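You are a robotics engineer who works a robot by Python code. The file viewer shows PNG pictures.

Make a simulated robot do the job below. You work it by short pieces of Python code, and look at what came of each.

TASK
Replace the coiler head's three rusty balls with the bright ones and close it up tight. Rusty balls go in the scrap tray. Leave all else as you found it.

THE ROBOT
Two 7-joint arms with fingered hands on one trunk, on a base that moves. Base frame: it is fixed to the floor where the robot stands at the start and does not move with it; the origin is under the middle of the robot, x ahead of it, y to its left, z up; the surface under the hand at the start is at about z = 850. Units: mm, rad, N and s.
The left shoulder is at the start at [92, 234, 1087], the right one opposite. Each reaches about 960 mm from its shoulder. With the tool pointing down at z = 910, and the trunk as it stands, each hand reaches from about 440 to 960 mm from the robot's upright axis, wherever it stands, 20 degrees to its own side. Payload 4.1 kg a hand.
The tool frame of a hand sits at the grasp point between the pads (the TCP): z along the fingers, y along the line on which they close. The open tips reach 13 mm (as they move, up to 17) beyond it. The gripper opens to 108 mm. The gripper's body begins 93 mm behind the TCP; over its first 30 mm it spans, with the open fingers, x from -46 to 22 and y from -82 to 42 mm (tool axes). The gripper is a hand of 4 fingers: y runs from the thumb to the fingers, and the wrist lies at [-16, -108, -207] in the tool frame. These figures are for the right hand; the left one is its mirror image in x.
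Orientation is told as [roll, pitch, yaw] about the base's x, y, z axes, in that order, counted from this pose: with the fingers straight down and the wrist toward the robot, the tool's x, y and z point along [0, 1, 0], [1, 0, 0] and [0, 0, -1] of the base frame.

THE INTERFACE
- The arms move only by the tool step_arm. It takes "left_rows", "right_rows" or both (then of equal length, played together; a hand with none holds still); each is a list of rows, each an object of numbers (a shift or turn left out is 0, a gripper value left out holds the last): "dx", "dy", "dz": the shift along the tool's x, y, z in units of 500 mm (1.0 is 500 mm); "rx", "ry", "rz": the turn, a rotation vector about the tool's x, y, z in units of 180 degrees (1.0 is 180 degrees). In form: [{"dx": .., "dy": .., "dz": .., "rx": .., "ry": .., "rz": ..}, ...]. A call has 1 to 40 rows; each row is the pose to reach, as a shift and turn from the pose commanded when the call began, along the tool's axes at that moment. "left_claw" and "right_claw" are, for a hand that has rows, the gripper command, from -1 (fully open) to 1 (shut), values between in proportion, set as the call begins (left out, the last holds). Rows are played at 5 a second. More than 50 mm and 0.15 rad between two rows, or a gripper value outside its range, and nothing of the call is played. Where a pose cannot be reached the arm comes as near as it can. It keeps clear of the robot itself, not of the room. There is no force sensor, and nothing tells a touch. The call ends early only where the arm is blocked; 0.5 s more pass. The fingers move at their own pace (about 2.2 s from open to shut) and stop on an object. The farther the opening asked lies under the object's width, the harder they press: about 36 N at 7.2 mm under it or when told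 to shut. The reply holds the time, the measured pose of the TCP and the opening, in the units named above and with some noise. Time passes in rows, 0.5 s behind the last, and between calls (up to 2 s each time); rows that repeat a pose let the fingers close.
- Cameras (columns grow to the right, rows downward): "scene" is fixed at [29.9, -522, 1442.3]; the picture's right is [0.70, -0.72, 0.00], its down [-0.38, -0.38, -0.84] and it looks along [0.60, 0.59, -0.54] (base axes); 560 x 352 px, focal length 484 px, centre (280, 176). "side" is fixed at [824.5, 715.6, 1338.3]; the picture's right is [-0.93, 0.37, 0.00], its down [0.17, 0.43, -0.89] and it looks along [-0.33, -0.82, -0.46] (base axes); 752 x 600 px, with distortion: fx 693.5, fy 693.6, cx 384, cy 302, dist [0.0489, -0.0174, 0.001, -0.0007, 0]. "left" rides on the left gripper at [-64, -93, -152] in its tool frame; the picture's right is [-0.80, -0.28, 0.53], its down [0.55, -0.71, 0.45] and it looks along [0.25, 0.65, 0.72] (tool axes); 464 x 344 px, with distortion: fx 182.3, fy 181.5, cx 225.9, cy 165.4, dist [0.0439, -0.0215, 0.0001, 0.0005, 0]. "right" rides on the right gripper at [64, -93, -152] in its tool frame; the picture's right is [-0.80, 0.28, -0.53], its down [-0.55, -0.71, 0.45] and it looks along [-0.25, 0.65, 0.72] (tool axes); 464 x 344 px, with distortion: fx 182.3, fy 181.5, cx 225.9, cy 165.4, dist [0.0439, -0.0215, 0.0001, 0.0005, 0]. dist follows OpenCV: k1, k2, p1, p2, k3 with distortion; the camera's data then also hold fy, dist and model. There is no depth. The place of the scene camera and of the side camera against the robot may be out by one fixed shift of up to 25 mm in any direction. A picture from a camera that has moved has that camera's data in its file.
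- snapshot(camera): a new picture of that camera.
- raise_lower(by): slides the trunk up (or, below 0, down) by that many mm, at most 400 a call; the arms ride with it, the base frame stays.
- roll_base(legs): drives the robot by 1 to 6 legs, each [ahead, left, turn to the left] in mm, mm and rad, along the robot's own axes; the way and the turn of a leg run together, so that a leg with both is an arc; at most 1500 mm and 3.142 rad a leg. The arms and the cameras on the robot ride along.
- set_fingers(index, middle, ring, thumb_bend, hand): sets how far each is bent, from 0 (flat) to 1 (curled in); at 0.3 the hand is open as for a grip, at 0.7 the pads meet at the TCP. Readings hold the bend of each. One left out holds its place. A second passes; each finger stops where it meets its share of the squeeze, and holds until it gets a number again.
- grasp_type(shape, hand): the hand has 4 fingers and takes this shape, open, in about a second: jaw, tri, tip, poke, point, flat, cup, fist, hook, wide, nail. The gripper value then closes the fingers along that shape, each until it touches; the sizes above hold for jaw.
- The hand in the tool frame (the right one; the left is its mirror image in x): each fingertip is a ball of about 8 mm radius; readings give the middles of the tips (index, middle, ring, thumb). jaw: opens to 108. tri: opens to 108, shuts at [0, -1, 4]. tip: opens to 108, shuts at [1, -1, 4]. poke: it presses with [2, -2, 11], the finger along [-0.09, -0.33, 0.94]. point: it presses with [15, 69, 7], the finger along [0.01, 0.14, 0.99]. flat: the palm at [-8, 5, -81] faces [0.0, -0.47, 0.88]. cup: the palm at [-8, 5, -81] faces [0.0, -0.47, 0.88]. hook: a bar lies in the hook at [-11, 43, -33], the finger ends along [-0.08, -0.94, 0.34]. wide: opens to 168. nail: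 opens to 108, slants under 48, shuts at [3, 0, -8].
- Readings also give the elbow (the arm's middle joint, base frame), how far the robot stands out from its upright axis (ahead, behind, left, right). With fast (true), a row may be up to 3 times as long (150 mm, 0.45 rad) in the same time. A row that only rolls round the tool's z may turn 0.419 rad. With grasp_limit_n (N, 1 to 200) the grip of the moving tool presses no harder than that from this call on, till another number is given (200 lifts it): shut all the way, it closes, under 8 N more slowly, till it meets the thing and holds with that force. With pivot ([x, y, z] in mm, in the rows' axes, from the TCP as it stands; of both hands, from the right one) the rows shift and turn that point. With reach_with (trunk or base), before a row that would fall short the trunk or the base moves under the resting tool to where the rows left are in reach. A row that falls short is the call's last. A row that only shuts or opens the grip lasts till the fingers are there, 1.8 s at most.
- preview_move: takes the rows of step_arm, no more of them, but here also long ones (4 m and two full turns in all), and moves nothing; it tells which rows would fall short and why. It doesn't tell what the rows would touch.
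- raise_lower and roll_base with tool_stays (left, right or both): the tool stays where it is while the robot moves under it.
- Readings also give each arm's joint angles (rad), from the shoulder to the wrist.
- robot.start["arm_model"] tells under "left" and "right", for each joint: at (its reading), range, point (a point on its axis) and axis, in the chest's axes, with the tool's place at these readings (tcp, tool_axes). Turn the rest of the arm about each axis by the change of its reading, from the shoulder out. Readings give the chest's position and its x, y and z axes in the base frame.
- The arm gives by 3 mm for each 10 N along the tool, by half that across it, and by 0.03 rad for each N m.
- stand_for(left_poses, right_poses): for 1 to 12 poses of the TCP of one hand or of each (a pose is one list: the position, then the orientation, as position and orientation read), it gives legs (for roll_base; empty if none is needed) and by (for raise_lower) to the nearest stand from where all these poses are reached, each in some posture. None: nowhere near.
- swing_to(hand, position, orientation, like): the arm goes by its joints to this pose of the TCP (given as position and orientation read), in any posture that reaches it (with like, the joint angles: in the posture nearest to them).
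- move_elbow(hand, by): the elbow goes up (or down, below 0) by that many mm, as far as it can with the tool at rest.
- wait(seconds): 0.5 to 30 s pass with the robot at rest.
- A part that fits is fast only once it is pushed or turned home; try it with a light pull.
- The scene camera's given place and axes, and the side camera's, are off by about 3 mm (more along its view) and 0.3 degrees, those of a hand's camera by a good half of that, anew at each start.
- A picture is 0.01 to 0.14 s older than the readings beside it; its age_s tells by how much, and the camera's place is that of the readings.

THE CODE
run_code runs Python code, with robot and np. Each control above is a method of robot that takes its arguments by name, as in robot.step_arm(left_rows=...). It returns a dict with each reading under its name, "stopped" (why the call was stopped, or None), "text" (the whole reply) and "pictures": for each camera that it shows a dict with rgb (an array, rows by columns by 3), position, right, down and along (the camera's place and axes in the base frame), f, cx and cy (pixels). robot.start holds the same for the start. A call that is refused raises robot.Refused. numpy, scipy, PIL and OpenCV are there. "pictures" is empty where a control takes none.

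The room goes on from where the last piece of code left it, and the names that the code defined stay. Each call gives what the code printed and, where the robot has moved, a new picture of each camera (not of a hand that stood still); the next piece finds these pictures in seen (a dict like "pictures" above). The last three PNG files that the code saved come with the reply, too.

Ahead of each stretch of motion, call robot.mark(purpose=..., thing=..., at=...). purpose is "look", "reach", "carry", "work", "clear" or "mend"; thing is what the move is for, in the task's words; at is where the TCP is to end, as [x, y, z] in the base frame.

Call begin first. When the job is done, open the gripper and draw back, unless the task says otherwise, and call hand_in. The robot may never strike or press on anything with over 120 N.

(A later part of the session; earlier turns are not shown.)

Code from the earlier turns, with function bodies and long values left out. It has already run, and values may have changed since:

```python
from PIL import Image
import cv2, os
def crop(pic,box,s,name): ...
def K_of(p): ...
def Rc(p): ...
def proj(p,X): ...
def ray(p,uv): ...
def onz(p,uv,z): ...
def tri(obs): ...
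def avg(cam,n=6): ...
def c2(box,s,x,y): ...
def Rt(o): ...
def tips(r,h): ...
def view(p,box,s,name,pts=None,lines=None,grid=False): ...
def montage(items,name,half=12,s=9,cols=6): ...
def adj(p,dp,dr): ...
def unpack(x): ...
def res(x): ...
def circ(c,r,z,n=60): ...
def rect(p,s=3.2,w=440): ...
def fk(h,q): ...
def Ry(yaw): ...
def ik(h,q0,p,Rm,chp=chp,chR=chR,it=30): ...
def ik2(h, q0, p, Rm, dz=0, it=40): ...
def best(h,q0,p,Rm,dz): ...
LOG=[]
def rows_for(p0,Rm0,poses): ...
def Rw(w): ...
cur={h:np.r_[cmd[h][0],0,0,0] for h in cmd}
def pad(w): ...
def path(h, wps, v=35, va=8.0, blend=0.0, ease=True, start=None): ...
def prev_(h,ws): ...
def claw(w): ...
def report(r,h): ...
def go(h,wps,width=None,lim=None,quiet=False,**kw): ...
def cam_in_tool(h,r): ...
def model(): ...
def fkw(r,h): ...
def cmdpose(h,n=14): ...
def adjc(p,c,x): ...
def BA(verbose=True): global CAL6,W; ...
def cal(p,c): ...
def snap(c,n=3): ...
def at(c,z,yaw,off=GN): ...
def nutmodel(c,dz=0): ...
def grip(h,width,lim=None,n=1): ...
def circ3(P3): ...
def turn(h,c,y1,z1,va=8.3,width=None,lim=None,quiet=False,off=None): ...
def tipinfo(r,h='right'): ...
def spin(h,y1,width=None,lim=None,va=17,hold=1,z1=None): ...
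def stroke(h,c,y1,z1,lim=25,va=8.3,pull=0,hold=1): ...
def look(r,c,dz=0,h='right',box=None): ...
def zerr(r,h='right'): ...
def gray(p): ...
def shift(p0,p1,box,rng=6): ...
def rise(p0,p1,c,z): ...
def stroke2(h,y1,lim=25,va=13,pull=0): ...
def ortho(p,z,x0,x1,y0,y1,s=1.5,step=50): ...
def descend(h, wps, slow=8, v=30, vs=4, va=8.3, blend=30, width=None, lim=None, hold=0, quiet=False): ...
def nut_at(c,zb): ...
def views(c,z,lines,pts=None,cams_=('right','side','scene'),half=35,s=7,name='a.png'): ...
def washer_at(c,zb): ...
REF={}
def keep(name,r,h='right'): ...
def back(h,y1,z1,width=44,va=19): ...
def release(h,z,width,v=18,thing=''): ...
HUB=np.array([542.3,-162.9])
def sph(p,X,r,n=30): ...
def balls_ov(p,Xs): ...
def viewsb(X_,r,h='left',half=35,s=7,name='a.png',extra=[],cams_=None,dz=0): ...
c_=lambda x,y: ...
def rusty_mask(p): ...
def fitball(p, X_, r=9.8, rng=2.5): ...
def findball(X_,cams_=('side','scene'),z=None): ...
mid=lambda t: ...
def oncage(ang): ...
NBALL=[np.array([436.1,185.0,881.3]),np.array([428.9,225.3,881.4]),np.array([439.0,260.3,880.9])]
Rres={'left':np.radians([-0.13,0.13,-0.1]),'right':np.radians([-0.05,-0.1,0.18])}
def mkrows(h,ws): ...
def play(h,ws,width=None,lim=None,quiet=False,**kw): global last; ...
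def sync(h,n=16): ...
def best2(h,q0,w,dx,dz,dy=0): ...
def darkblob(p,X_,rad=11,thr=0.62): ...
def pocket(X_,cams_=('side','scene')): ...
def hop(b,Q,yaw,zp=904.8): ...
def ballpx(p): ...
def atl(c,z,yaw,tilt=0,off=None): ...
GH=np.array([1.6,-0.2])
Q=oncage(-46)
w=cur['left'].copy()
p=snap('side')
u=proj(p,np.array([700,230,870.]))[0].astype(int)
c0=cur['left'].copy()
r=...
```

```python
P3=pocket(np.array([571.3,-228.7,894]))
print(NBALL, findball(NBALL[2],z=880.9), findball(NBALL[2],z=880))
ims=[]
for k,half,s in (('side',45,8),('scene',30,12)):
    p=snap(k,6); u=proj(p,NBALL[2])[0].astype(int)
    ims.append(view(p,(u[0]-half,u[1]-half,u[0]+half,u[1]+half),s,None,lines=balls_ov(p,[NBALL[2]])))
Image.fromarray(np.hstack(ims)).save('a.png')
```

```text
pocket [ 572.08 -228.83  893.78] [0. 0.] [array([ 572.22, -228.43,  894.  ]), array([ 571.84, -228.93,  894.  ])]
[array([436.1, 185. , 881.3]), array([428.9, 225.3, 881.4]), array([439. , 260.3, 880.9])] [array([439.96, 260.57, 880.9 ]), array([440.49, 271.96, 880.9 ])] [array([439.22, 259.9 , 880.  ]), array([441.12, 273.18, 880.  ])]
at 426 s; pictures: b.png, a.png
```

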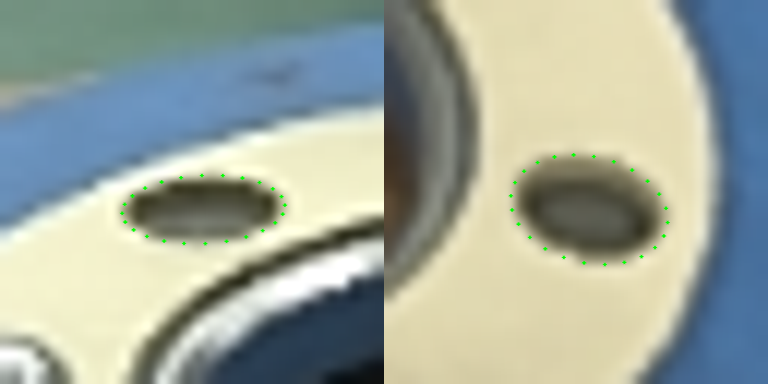

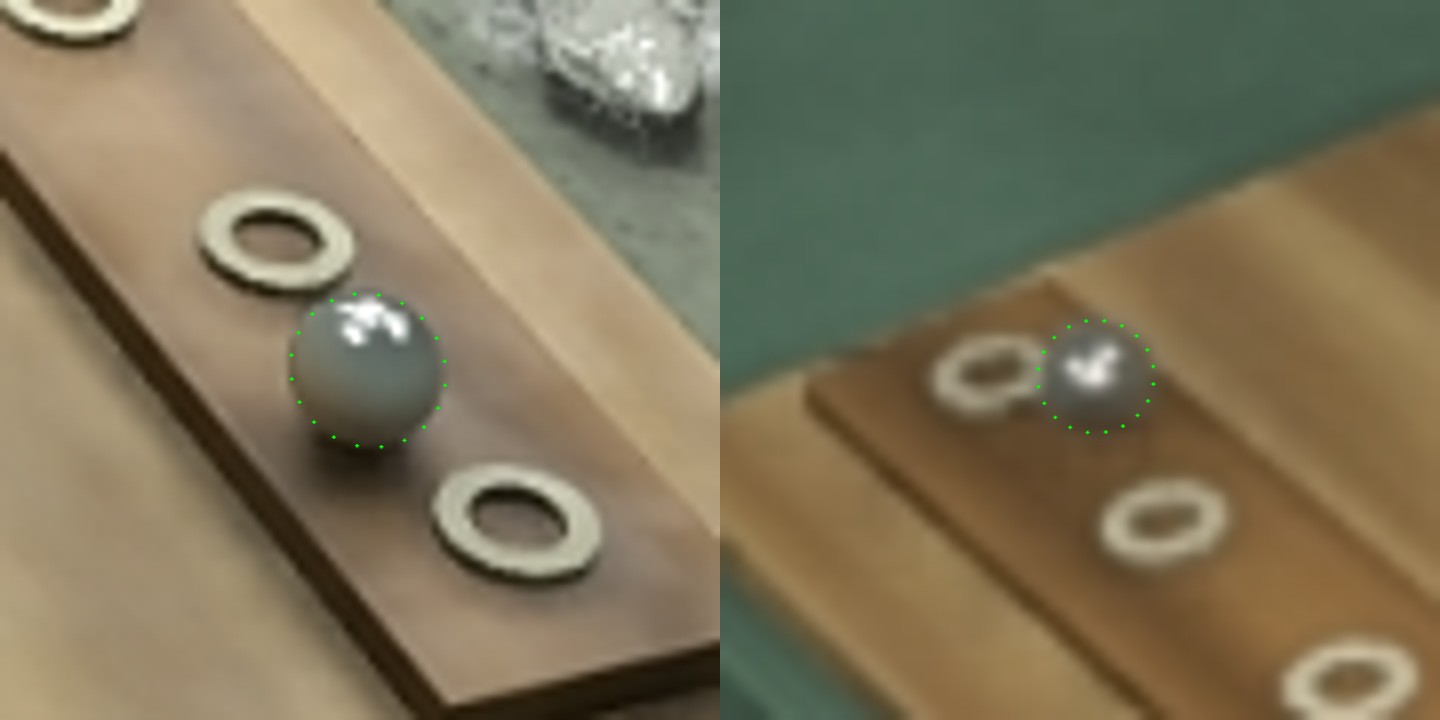

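```python
r=release('left',912,24,thing='third rusty ball')
b=np.array([439.4,260.3,880.9])
w=atl(b,883.6,-3,-2)
robot.mark(purpose='reach',thing='third bright ball',at=[float(x) for x in w[:3]])
h=w.copy(); h[2]=905
r=go('left',[[690,214,940,-3,-2,0],[h[0]+5,h[1],938,-3,-2,0],h],width=30,v=30,blend=30)
print(findball(b,z=880.9), findball(b,cams_=('left',),z=880.9))
im=viewsb(b,r,'left',half=40,s=7,name='a.png')
tipinfo(r,'left')
```

```text
t=430.6 left cmd [438.81 259.43 905.    -3.    -2.     0.  ] err [-0.31 -1.13  0.2 ] rot [-0.16  0.23 -0.04] w=28.4 stop=None
[array([439.39, 260.95, 880.9 ]), array([440.12, 270.77, 880.9 ])] [array([439.61, 261.95, 880.9 ])]
   tips [[-9.3, 22.7, 5.3], [8.6, 22.6, 4.5], [1.9, -22.5, 2.4]] axis tool [-0.47  0.9 ] world (array([439.48, 257.73]), np.float64(23.548560746369755))
at 431 s; pictures: scene, left, side, a.png
```

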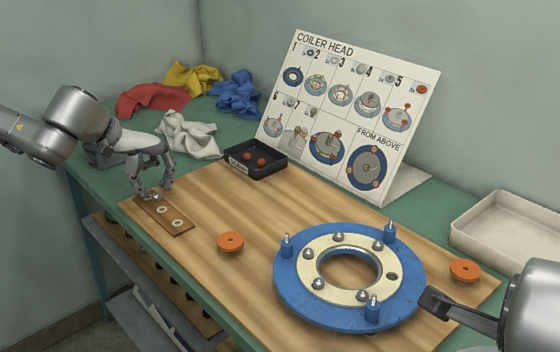

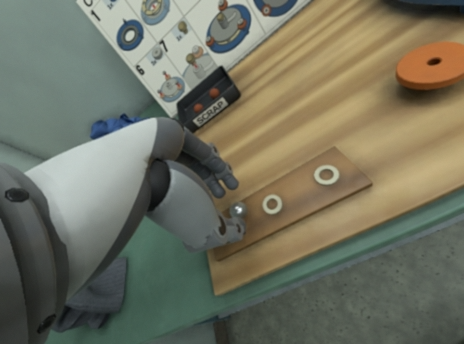

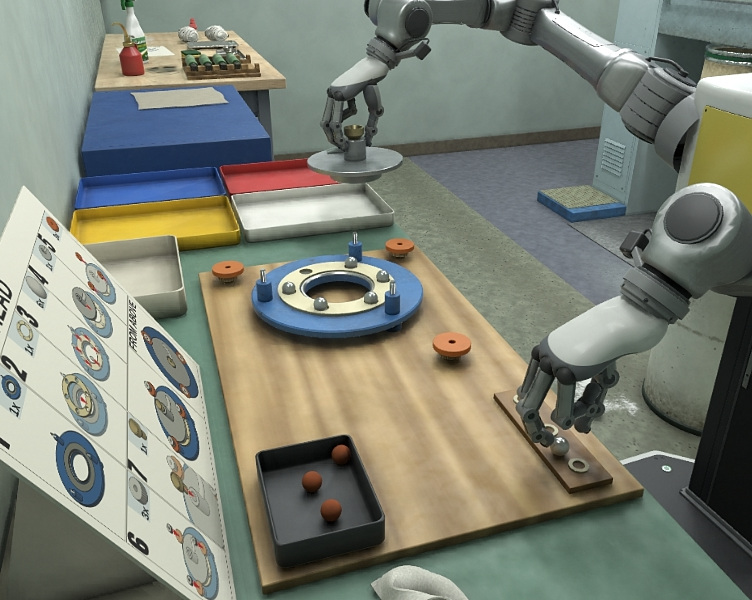

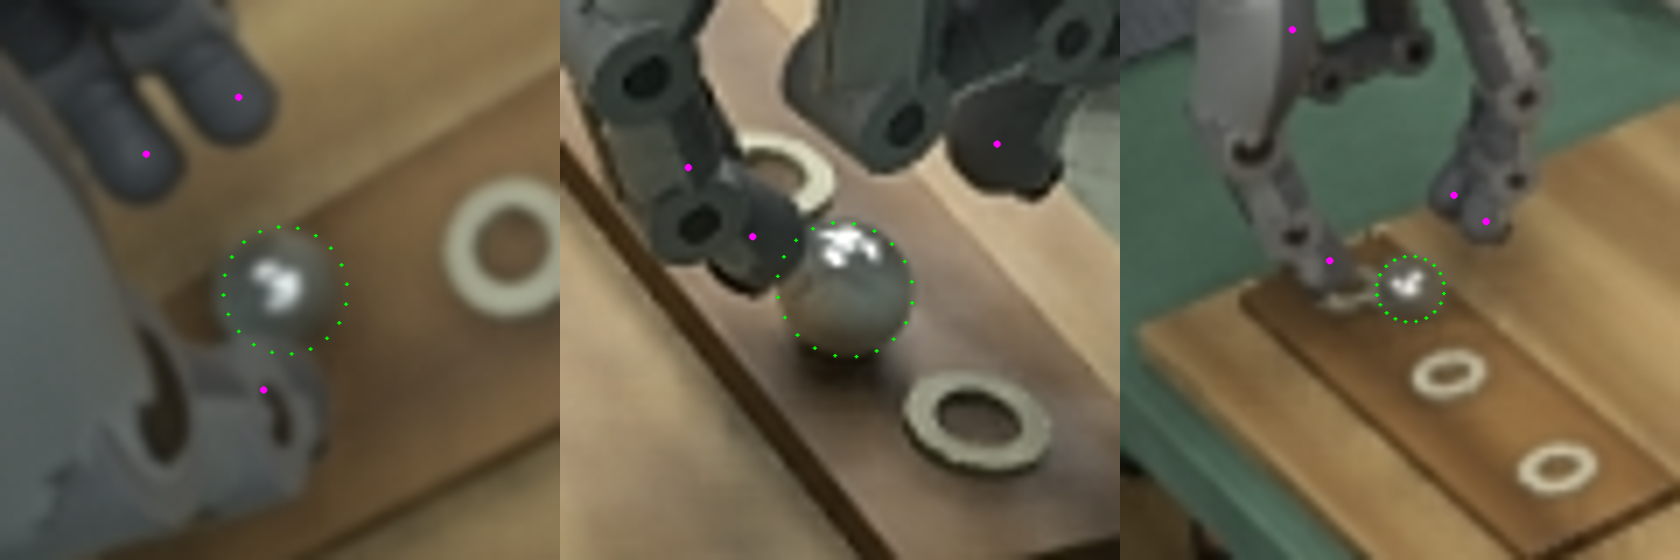

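```python
b=np.array([439.5,261.8,880.9])
w=atl(b,883.7,-3,-2)
r=descend('left',[w],slow=8,v=12,vs=4,blend=5)
print(zerr(r))
r=grip('left',0,lim=5)
tipinfo(r,'left'); print(tips(r,'left'))
im1=viewsb(b,r,'left',half=40,s=7,name=None)
assert 9<r['left_gripper_width']<17
robot.mark(purpose='carry',thing='third bright ball to the empty pocket',at=[float(P3[0]),float(P3[1]),907.3])
w=cur['left'].copy(); w[2]=897
r=play('left',path('left',[w],v=6,ease=False),width=8,lim=8)
im2=viewsb(b+[0,0,14],r,'left',half=40,s=7,name=None)
Image.fromarray(np.vstack([im1,im2])).save('a.png')
print(findball(b+[0,0,14],cams_=('side','left')))
tipinfo(r,'left'); print(tips(r,'left'))
```

```text
t=431.9 left cmd [438.91 260.93 883.7   -3.    -2.     0.  ] err [-1.11 -0.03  0.2 ] rot [-0.16  0.23 -0.04] w=28.4 stop=None
(np.float64(0.22730381805104116), np.float64(0.5273038180509957))
t=433.4 left cmd [438.91 260.93 883.7   -3.    -2.     0.  ] err [-1.11  0.07  0.1 ] rot [-0.16  0.23 -0.04] w=12.8 stop=None
   tips [[-10.5, 12.3, 5.0], [9.2, 14.3, 4.8], [0.1, -15.4, 3.2]] axis tool [0.63 0.68] world (array([438.64, 261.57]), np.float64(16.107069265692616))
[[449.67 249.84 879.22]
 [452.71 269.41 879.42]
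 [430.04 288.64 948.56]
 [422.53 261.9  880.12]]
t=434.7 left cmd [438.91 260.93 897.    -3.    -2.     0.  ] err [-0.71  0.07  0.3 ] rot [ 0.08  0.33 -0.03] w=11.4 stop=None
(array([439.2 , 260.49, 893.43]), array([1.8, 1.8]))
   tips [[-9.6, 12.0, 4.2], [9.0, 13.1, 3.8], [0.1, -15.4, 3.2]] axis tool [0.43 0.14] world (array([438.46, 261.42]), np.float64(15.543497536383237))
[[449.79 250.78 893.44]
 [451.86 269.29 893.89]
 [432.98 287.64 967.16]
 [422.93 261.91 893.65]]
at 435 s; pictures: scene, left, side, a.png
```

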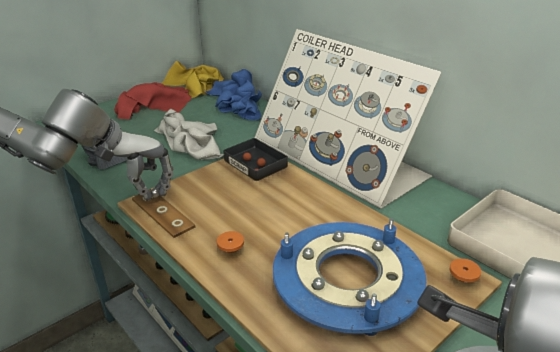

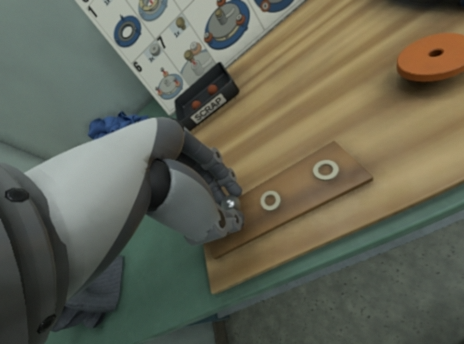

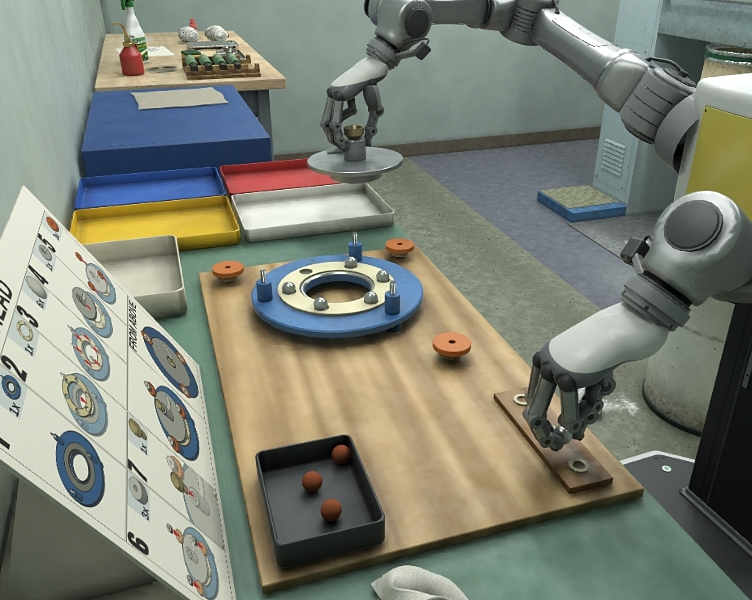

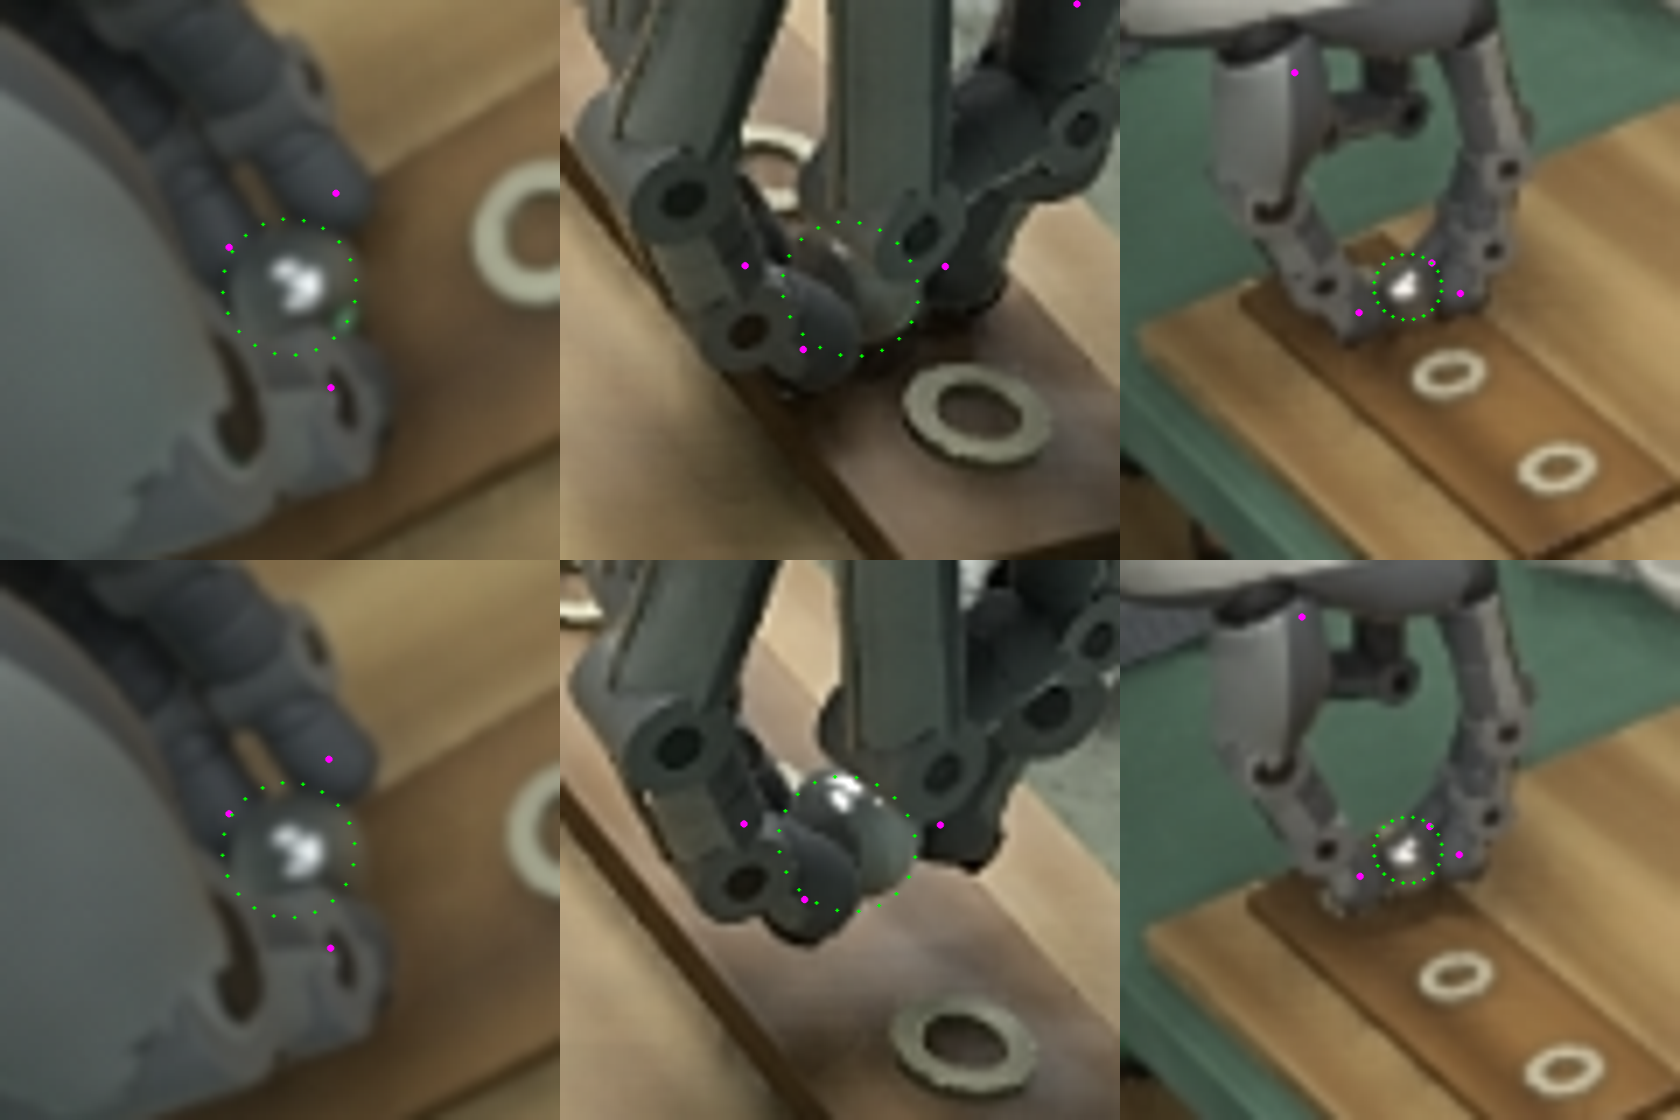

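```python
print(GH)
c0=cur['left'].copy()
w=atl(P3,907.3,-6,-2,off=GH)
r=descend('left',[[c0[0]+3,c0[1]-6,968,-3,-2,0],[w[0]-4,w[1]+12,968,-6,-2,0],w],slow=10,v=30,vs=4,blend=30)
tipinfo(r,'left'); print(tips(r,'left'))
im=viewsb(np.r_[P3[:2],904.3],r,'left',half=35,s=8,name='a.png')
print(findball(np.r_[P3[:2],904.3],cams_=('side','left')))
```

```text
[ 1.6 -0.2]
t=440.9 left cmd [ 571.87 -230.42  907.3    -6.     -2.      0.  ] err [-0.87  0.02 -0.4 ] rot [ 0.1  -0.13  0.22] w=12.2 stop=None
   tips [[-9.6, 12.0, 4.2], [9.0, 13.1, 3.8], [0.1, -15.4, 3.2]] axis tool [0.43 0.14] world (array([ 571.31, -230.  ]), np.float64(15.542862248175265))
[[ 582.12 -241.17  903.13]
 [ 585.07 -222.77  903.61]
 [ 566.5  -203.55  976.73]
 [ 555.82 -228.75  903.13]]
(array([ 570.44, -230.11,  903.  ]), array([1.6, 1.6]))
at 441 s; pictures: scene, left, side, a.png
```

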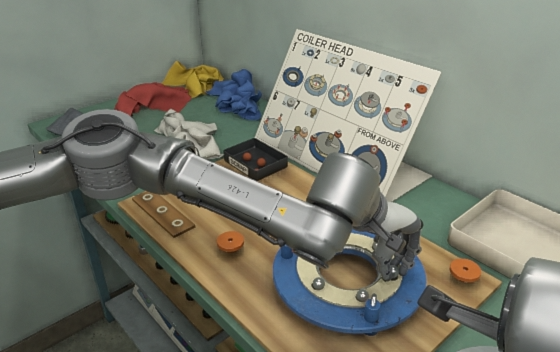

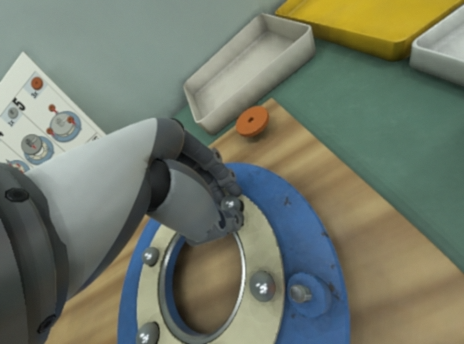

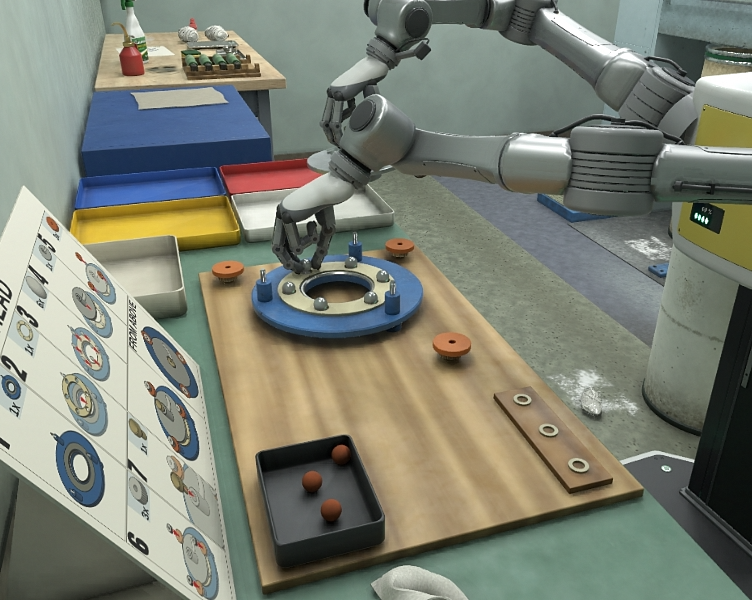

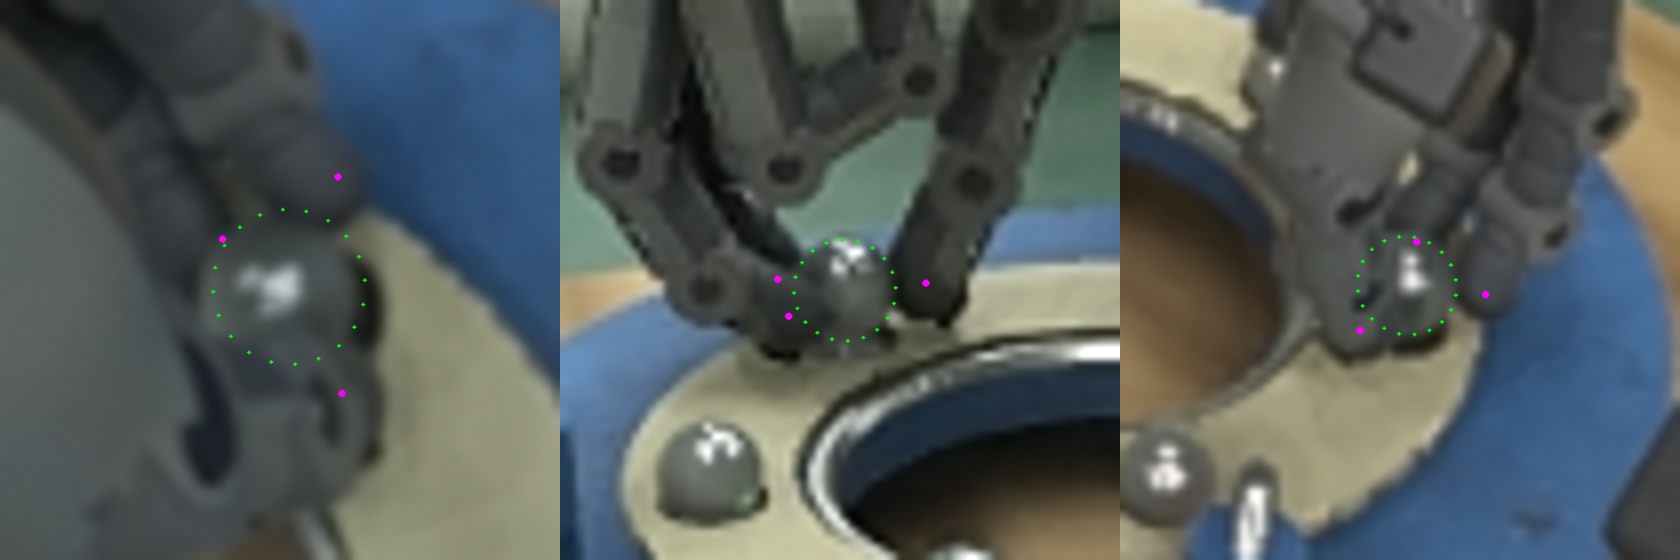

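```python
ws=path('left',[[cur['left'][0],cur['left'][1],990,-6,-2,0],[459,119,1108,0,0,0]],v=35,blend=40,start=np.r_[cur['left'][:2],928,cur['left'][3:]])
print(prev_('left',ws))
r=release('left',928,29,thing='third bright ball')
im=viewsb(np.r_[P3[:2],897.8],r,'left',half=35,s=8,name='a.png')
print(findball(np.r_[P3[:2],897.8],cams_=('side','left')))
```

```text
every row is in reach
(array([ 571.24, -229.73,  897.38]), array([0.8, 0.8]))
at 443 s; pictures: scene, left, side, a.png
```

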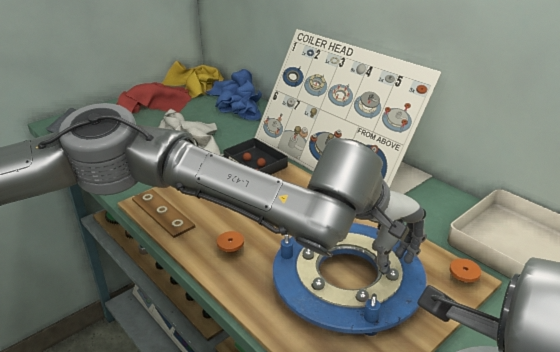

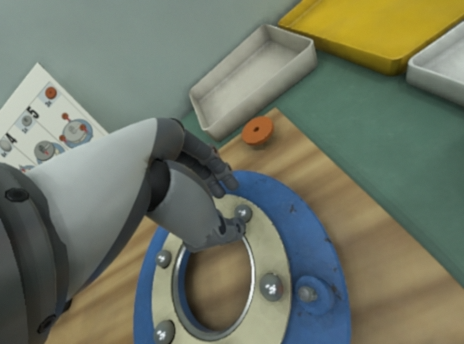

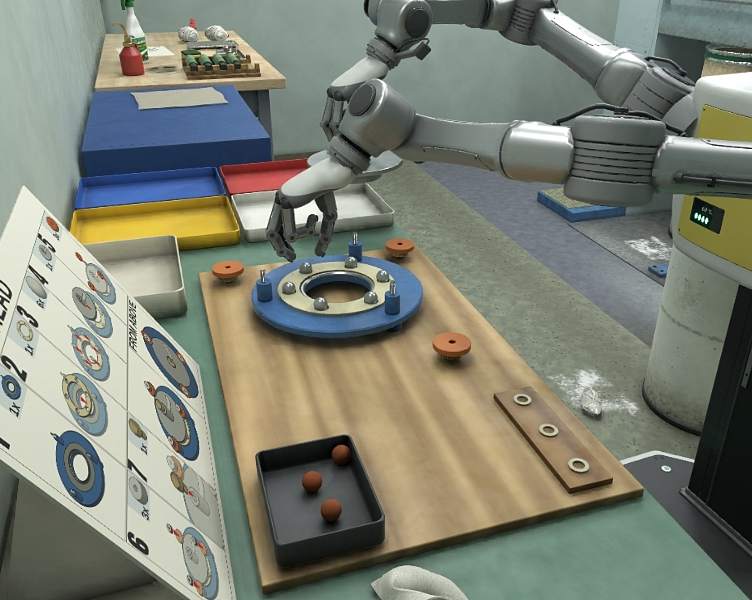

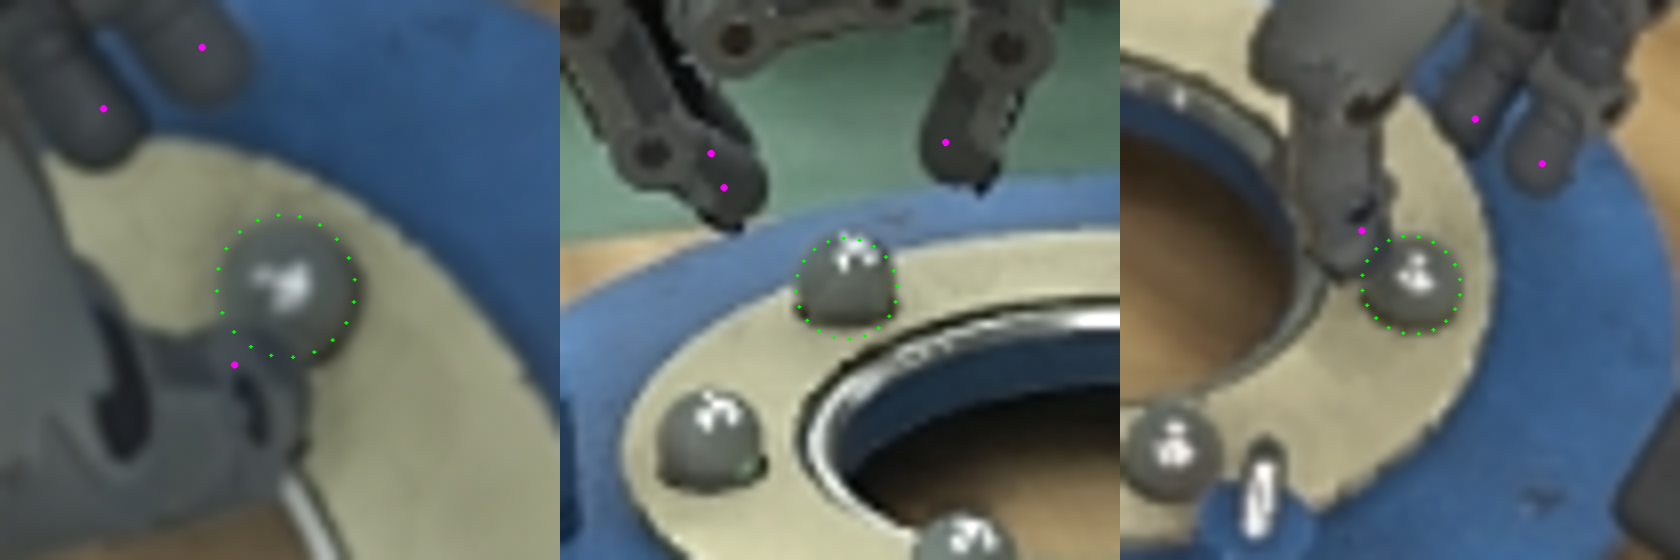

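```python
robot.mark(purpose='clear',thing='coiler head',at=[459.,119.,1108.])
r=play('left',ws)
print(r['text'])
ims=[]
for k,half,s in (('side',95,5),('scene',95,5)):
    p=snap(k,6); u=proj(p,np.r_[HUB,894])[0].astype(int)
    ims.append(view(p,(u[0]-half,u[1]-70,u[0]+half,u[1]+70),s,None,lines=[circ(HUB,88,894,60),circ(HUB,55,894,40)]))
Image.fromarray(np.hstack(ims)).save('a.png')
p=snap('scene',8); view(p,(250,20,450,200),6,'b.png')
p=snap('side',8); view(p,(0,180,230,600),4,'c.png')
```

```text
t=447.3 left cmd [ 459.  119. 1108.    0.    0.    0.] err [ 1.5 -0.5 -0.1] rot [ 0.23 -0.17 -0.34] w=28.0 stop=None
t: 447.3
left_position: [460.5, 118.5, 1107.9]
left_orientation: [0.004, -0.003, -0.006]
left_gripper_width: 28.0
left_shape: tri
left_bend: [0.59, 0.59, 0.95, 0.6]
left_fingertips: [[-8.5, 22.1, 4.9], [8.8, 23.1, 5.1], [26.5, -7.3, -59.8], [1.5, -21.8, 2.1]]
left_joint angles: [1.78, 1.066, -1.187, 2.035, 1.382, -1.536, 1.368]
left_elbow: [210.0, 442.5, 1233.2]
right_position: [398.1, -479.7, 1017.6]
right_orientation: [0.0, 0.0, 0.003]
right_gripper_width: 26.6
right_shape: tri
right_bend: [0.59, 0.59, 1.0, 0.55]
right_fingertips: [[9.5, 22.1, 3.8], [-9.5, 22.9, 3.7], [-27.2, -4.4, -71.1], [-2.0, -25.5, 2.6]]
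right_joint angles: [1.902, 1.822, -1.803, 1.7, -1.391, 0.974, -2.906]
right_elbow: [-30.8, -594.5, 1213.6]
left joints allow a turn about the tool's z of: [2.618, -2.443]
trunk travel left (down, up): [-572.0, 368.0]
robot x, y, heading: [-168.6, -2.5, -0.002]
stands out: [694.0, 289.0, 506.0, 666.0]
chest position: [-165.2, -1.7, 1065.1]
chest axes: [[1.0, -0.0017, -0.0048], [0.0017, 1.0, 0.0022], [0.0048, -0.0022, 1.0]]
at 447 s; pictures: scene, left, side, a.png, b.png, c.png
```

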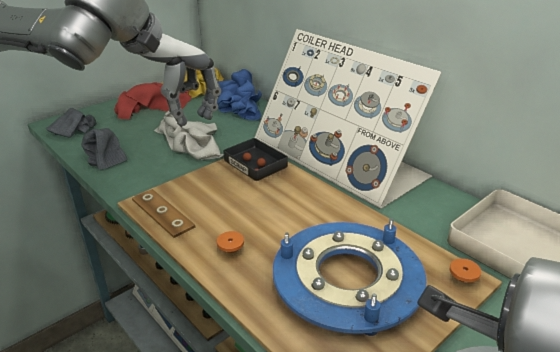

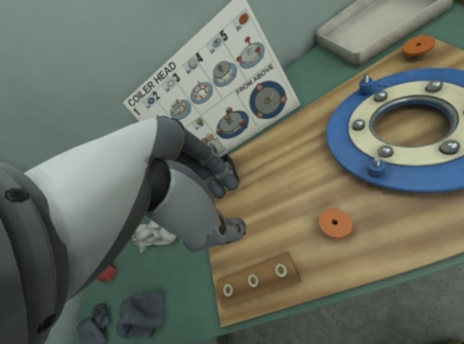

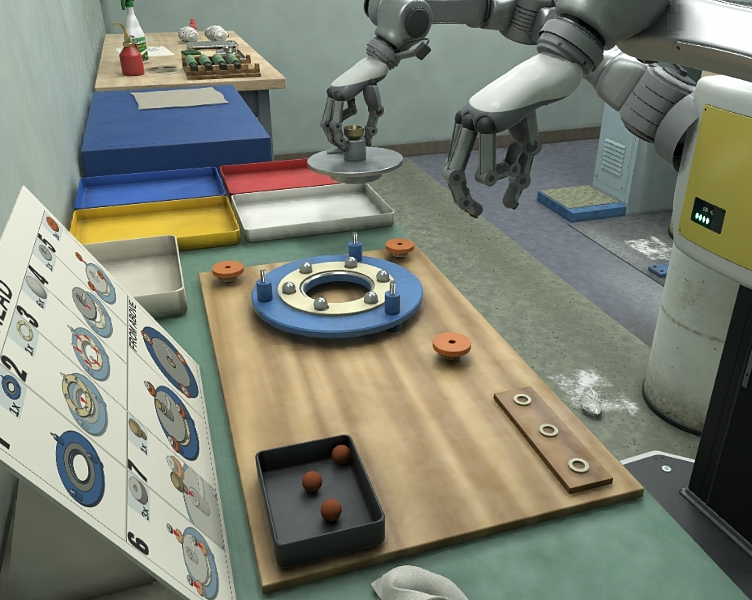

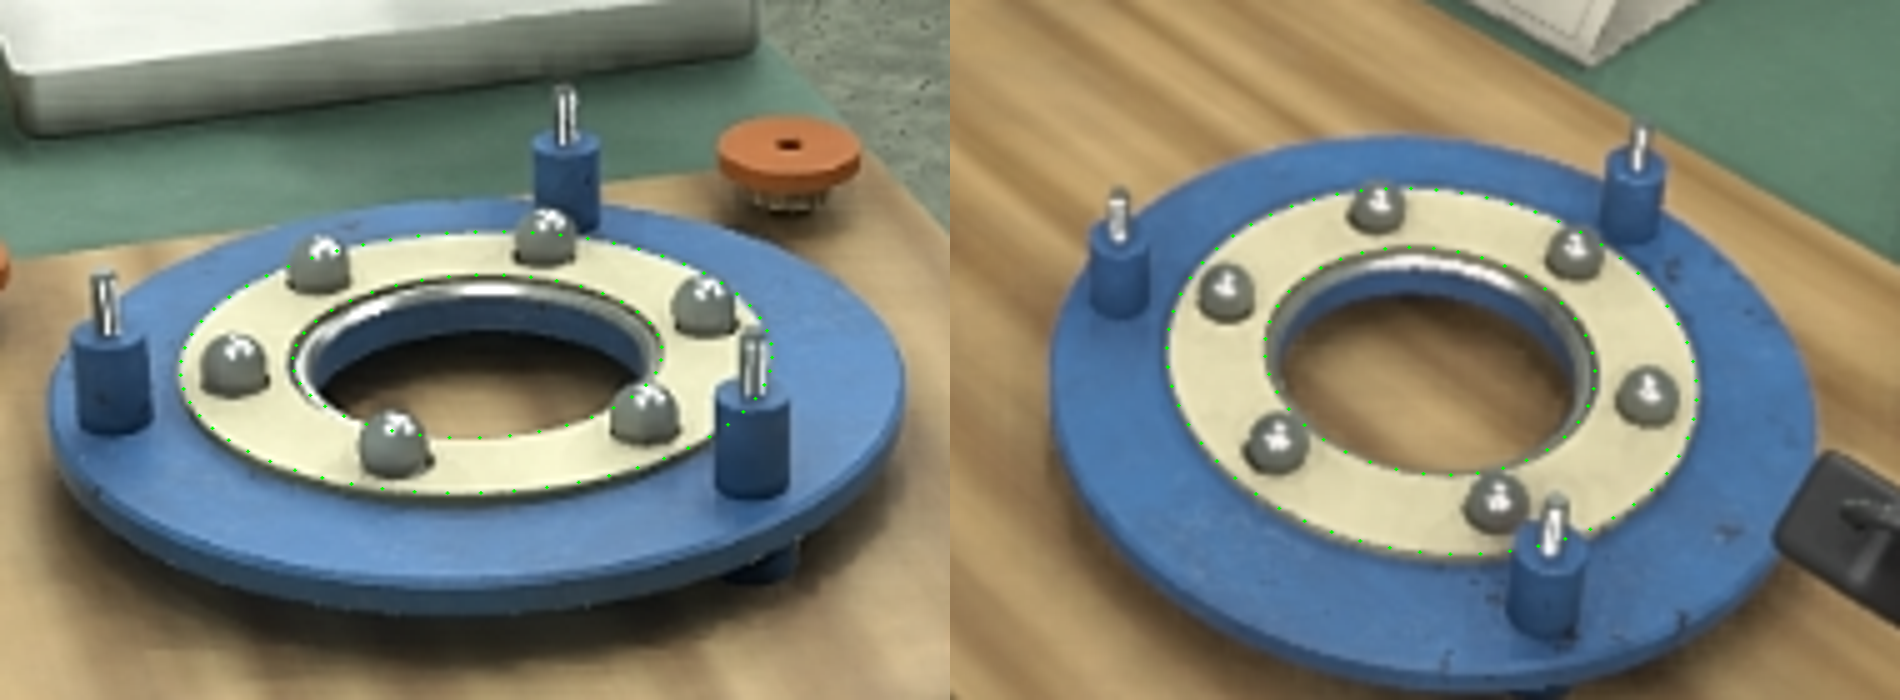

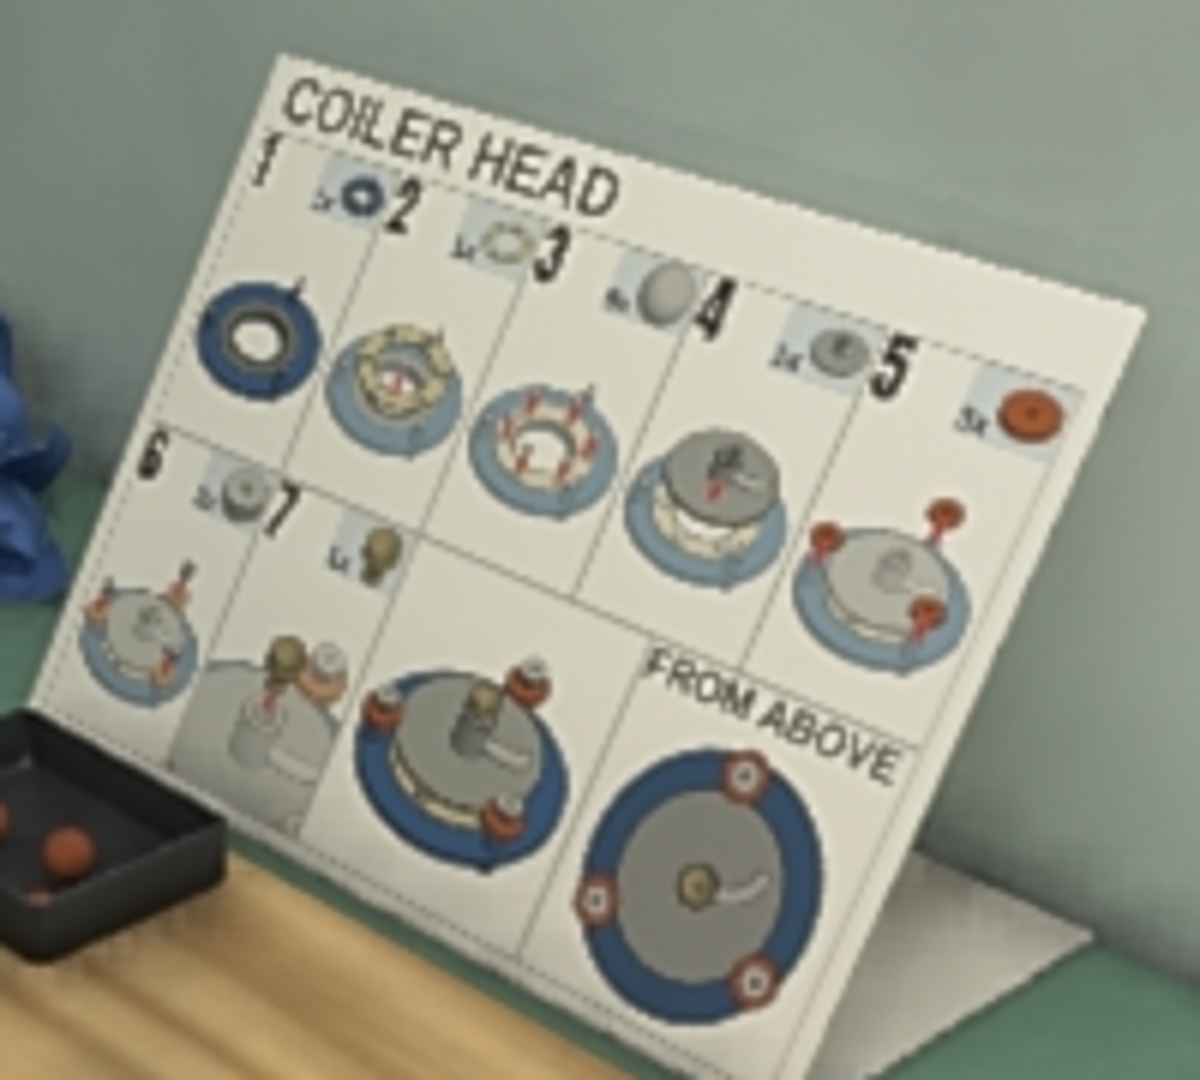

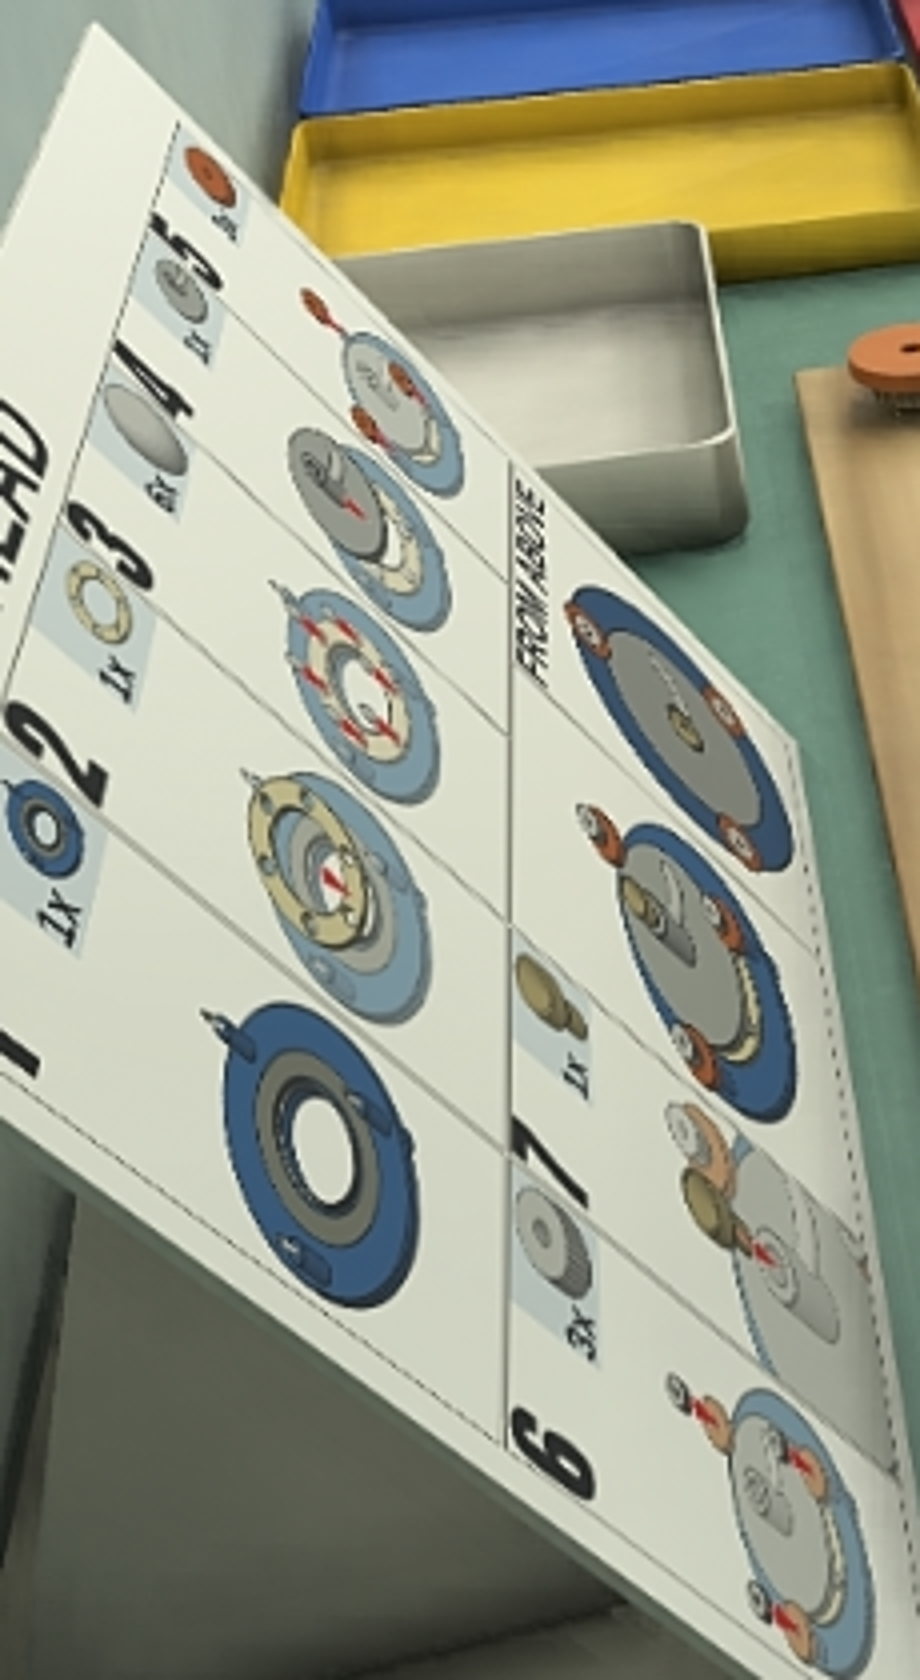

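```python
robot.mark(purpose='carry',thing='top plate back to the coiler head',at=[542.6,-162.6,945.])
r=robot.roll_base(legs=[[168.6,2.0,0.002]]); last=r
print(r['text'])
sync('left'); sync('right'); print(cur,Rres)
```

```text
t: 449.5
left_position: [629.7, 122.3, 1108.4]
left_orientation: [-0.001, 0.002, 0.008]
left_gripper_width: 28.0
left_shape: tri
left_bend: [0.59, 0.59, 0.95, 0.6]
left_fingertips: [[-8.5, 22.1, 4.9], [8.8, 23.1, 5.1], [26.5, -7.3, -59.8], [1.5, -21.8, 2.1]]
left_joint angles: [1.782, 1.065, -1.187, 2.032, 1.389, -1.541, 1.375]
left_elbow: [378.2, 443.4, 1236.6]
right_position: [569.4, -478.0, 1018.3]
right_orientation: [0.0, 0.0, 0.005]
right_gripper_width: 26.6
right_shape: tri
right_bend: [0.59, 0.59, 1.0, 0.55]
right_fingertips: [[9.5, 22.1, 3.8], [-9.5, 22.9, 3.7], [-27.2, -4.4, -71.1], [-2.0, -25.5, 2.6]]
right_joint angles: [1.902, 1.822, -1.803, 1.702, -1.391, 0.974, -2.906]
right_elbow: [139.4, -590.4, 1213.6]
trunk travel left (down, up): [-573.0, 367.0]
robot x, y, heading: [2.6, 0.3, 0.004]
stands out: [693.0, 289.0, 505.0, 666.0]
chest position: [2.6, -1.2, 1065.5]
chest axes: [[1.0, 0.0016, -0.0044], [-0.0016, 1.0, 0.0023], [0.0044, -0.0022, 1.0]]
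left cmd [ 629.64  122.86 1108.03] book [ 629.7  122.3 1108.4] rot [-0.12 -0.02  0.44] rms 0.26
[[ -9.02  22.24   4.85]
 [  9.01  22.95   5.08]
 [ 27.15  -8.   -60.15]
 [  0.91 -22.89   2.94]]
right cmd [ 569.96 -477.08 1017.81] book [ 569.4 -478.  1018.3] rot [-0.08 -0.03  0.24] rms 0.28
[[ 10.    21.87   4.08]
 [ -9.13  23.06   4.12]
 [-27.07  -3.96 -71.01]
 [ -1.96 -25.93   3.2 ]]
{'left': array([ 629.64,  122.86, 1108.03,    0.  ,    0.  ,    0.  ]), 'right': array([ 569.96, -477.08, 1017.81,    0.  ,    0.  ,    0.  ])} {'left': array([-0.  , -0.  ,  0.01]), 'right': array([-0., -0.,  0.])}
at 450 s; pictures: scene, right, left, side
```

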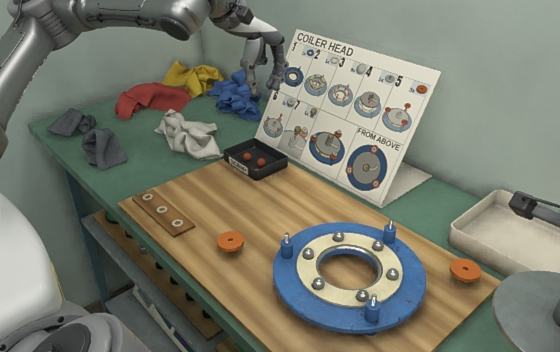

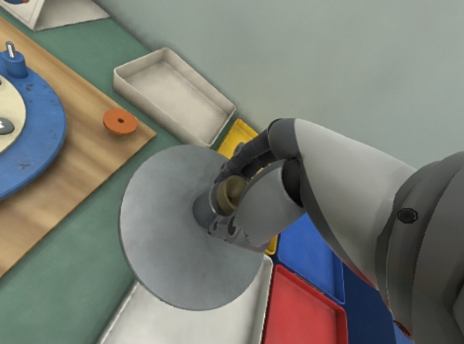

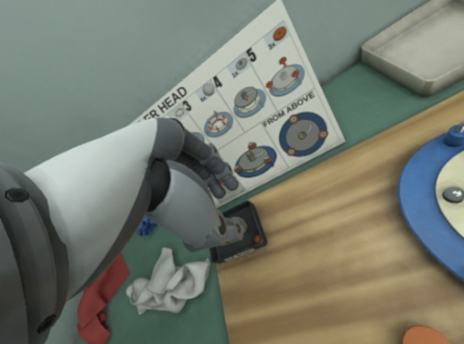

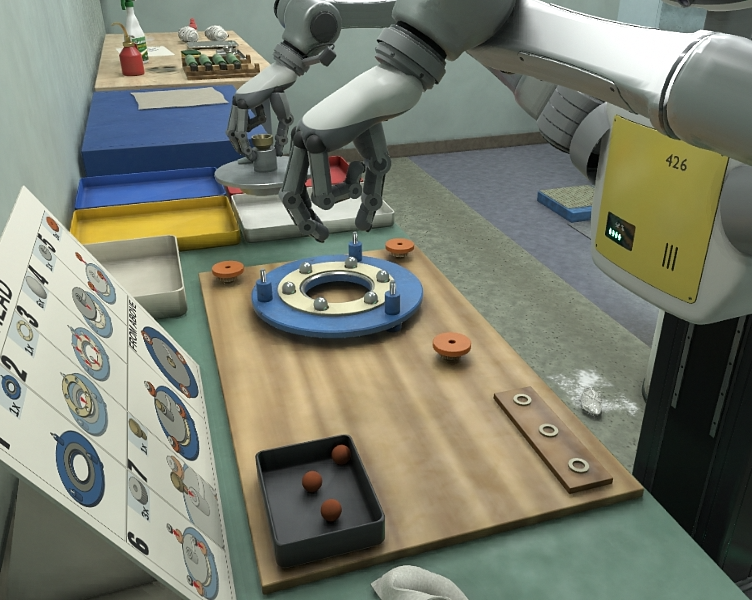

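```python
now=snap('right',6)
A_=[REF[k]['hand']['rgb'] for k in ('pl_grip','pl_up','pl_aside')]+[now['rgb']]
ims=[cv2.resize(a[120:330,100:320],None,fx=2.2,fy=2.2,interpolation=cv2.INTER_CUBIC) for a in A_]
Image.fromarray(np.hstack(ims)).save('a.png')
Image.fromarray(np.hstack([REF['pl_grip']['side']['rgb'][:400,150:550],REF['pl_up']['side']['rgb'][:400,150:550],REF['wC_grip']['side']['rgb'][:400,150:550]])).resize((1800,600)).save('b.png')
for k in ('pl_open','pl_grip','pl_up','pl_aside'):
    q=REF[k]; print(k,q['cur'],q['r']['right_position'],q['r']['right_orientation'],q['r']['right_gripper_width'],q['r']['right_fingertips'],q['r']['right_joint angles'])
for k in ('pl_grip','pl_up','pl_aside'):
    print(k,[shift(REF[k]['hand'],now,b,4) for b in ((188,192,212,232),(212,175,245,215))])
```

```text
pl_open [ 542.6 -162.6  945.     0.     0.     0. ] [542.7, -162.5, 944.8] [0.004, 0.004, 0.003] 62.8 [[10.0, 39.2, 5.3], [-9.7, 37.4, 3.5], [-27.0, -8.4, -59.8], [-3.7, -38.8, 2.8]] [1.972, 1.21, -1.749, 2.124, -1.845, 1.101, -1.714]
pl_grip [ 542.6 -162.6  945.     0.     0.     0. ] [542.8, -162.4, 944.8] [0.004, 0.004, 0.003] 35.7 [[9.1, 22.8, 4.1], [-9.3, 23.9, 4.0], [-26.8, -7.9, -62.4], [-1.7, -26.9, 2.7]] [1.972, 1.21, -1.749, 2.124, -1.847, 1.101, -1.712]
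pl_up [ 542.6 -162.6  975.     0.     0.     0. ] [542.8, -163.0, 975.7] [0.0, 0.0, 0.005] 27.4 [[9.1, 22.8, 4.1], [-11.4, 23.7, 4.1], [-27.2, -4.4, -71.1], [-1.6, -25.0, 3.1]] [2.035, 1.23, -1.745, 2.103, -1.768, 1.121, -1.773]
pl_aside [ 570. -480. 1018.    0.    0.    0.] [570.0, -478.6, 1017.4] [0.0, 0.0, 0.005] 26.3 [[11.7, 21.8, 4.7], [-8.2, 23.9, 4.6], [-27.2, -4.4, -71.1], [-1.6, -25.0, 3.1]] [1.831, 1.824, -1.728, 1.705, -1.398, 0.977, -2.901]
pl_grip [(array([-2.38,  0.  ]), 0.9562392830848694), (array([-1.  ,  0.62]), 0.8826869130134583)]
pl_up [(array([-1.88,  0.  ]), 0.9512212872505188), (array([-0.88,  0.25]), 0.8712970614433289)]
pl_aside [(array([0.  , 0.88]), 0.9910958409309387), (array([-0.12,  0.88]), 0.9553949236869812)]
at 450 s; pictures: a.png, b.png
```

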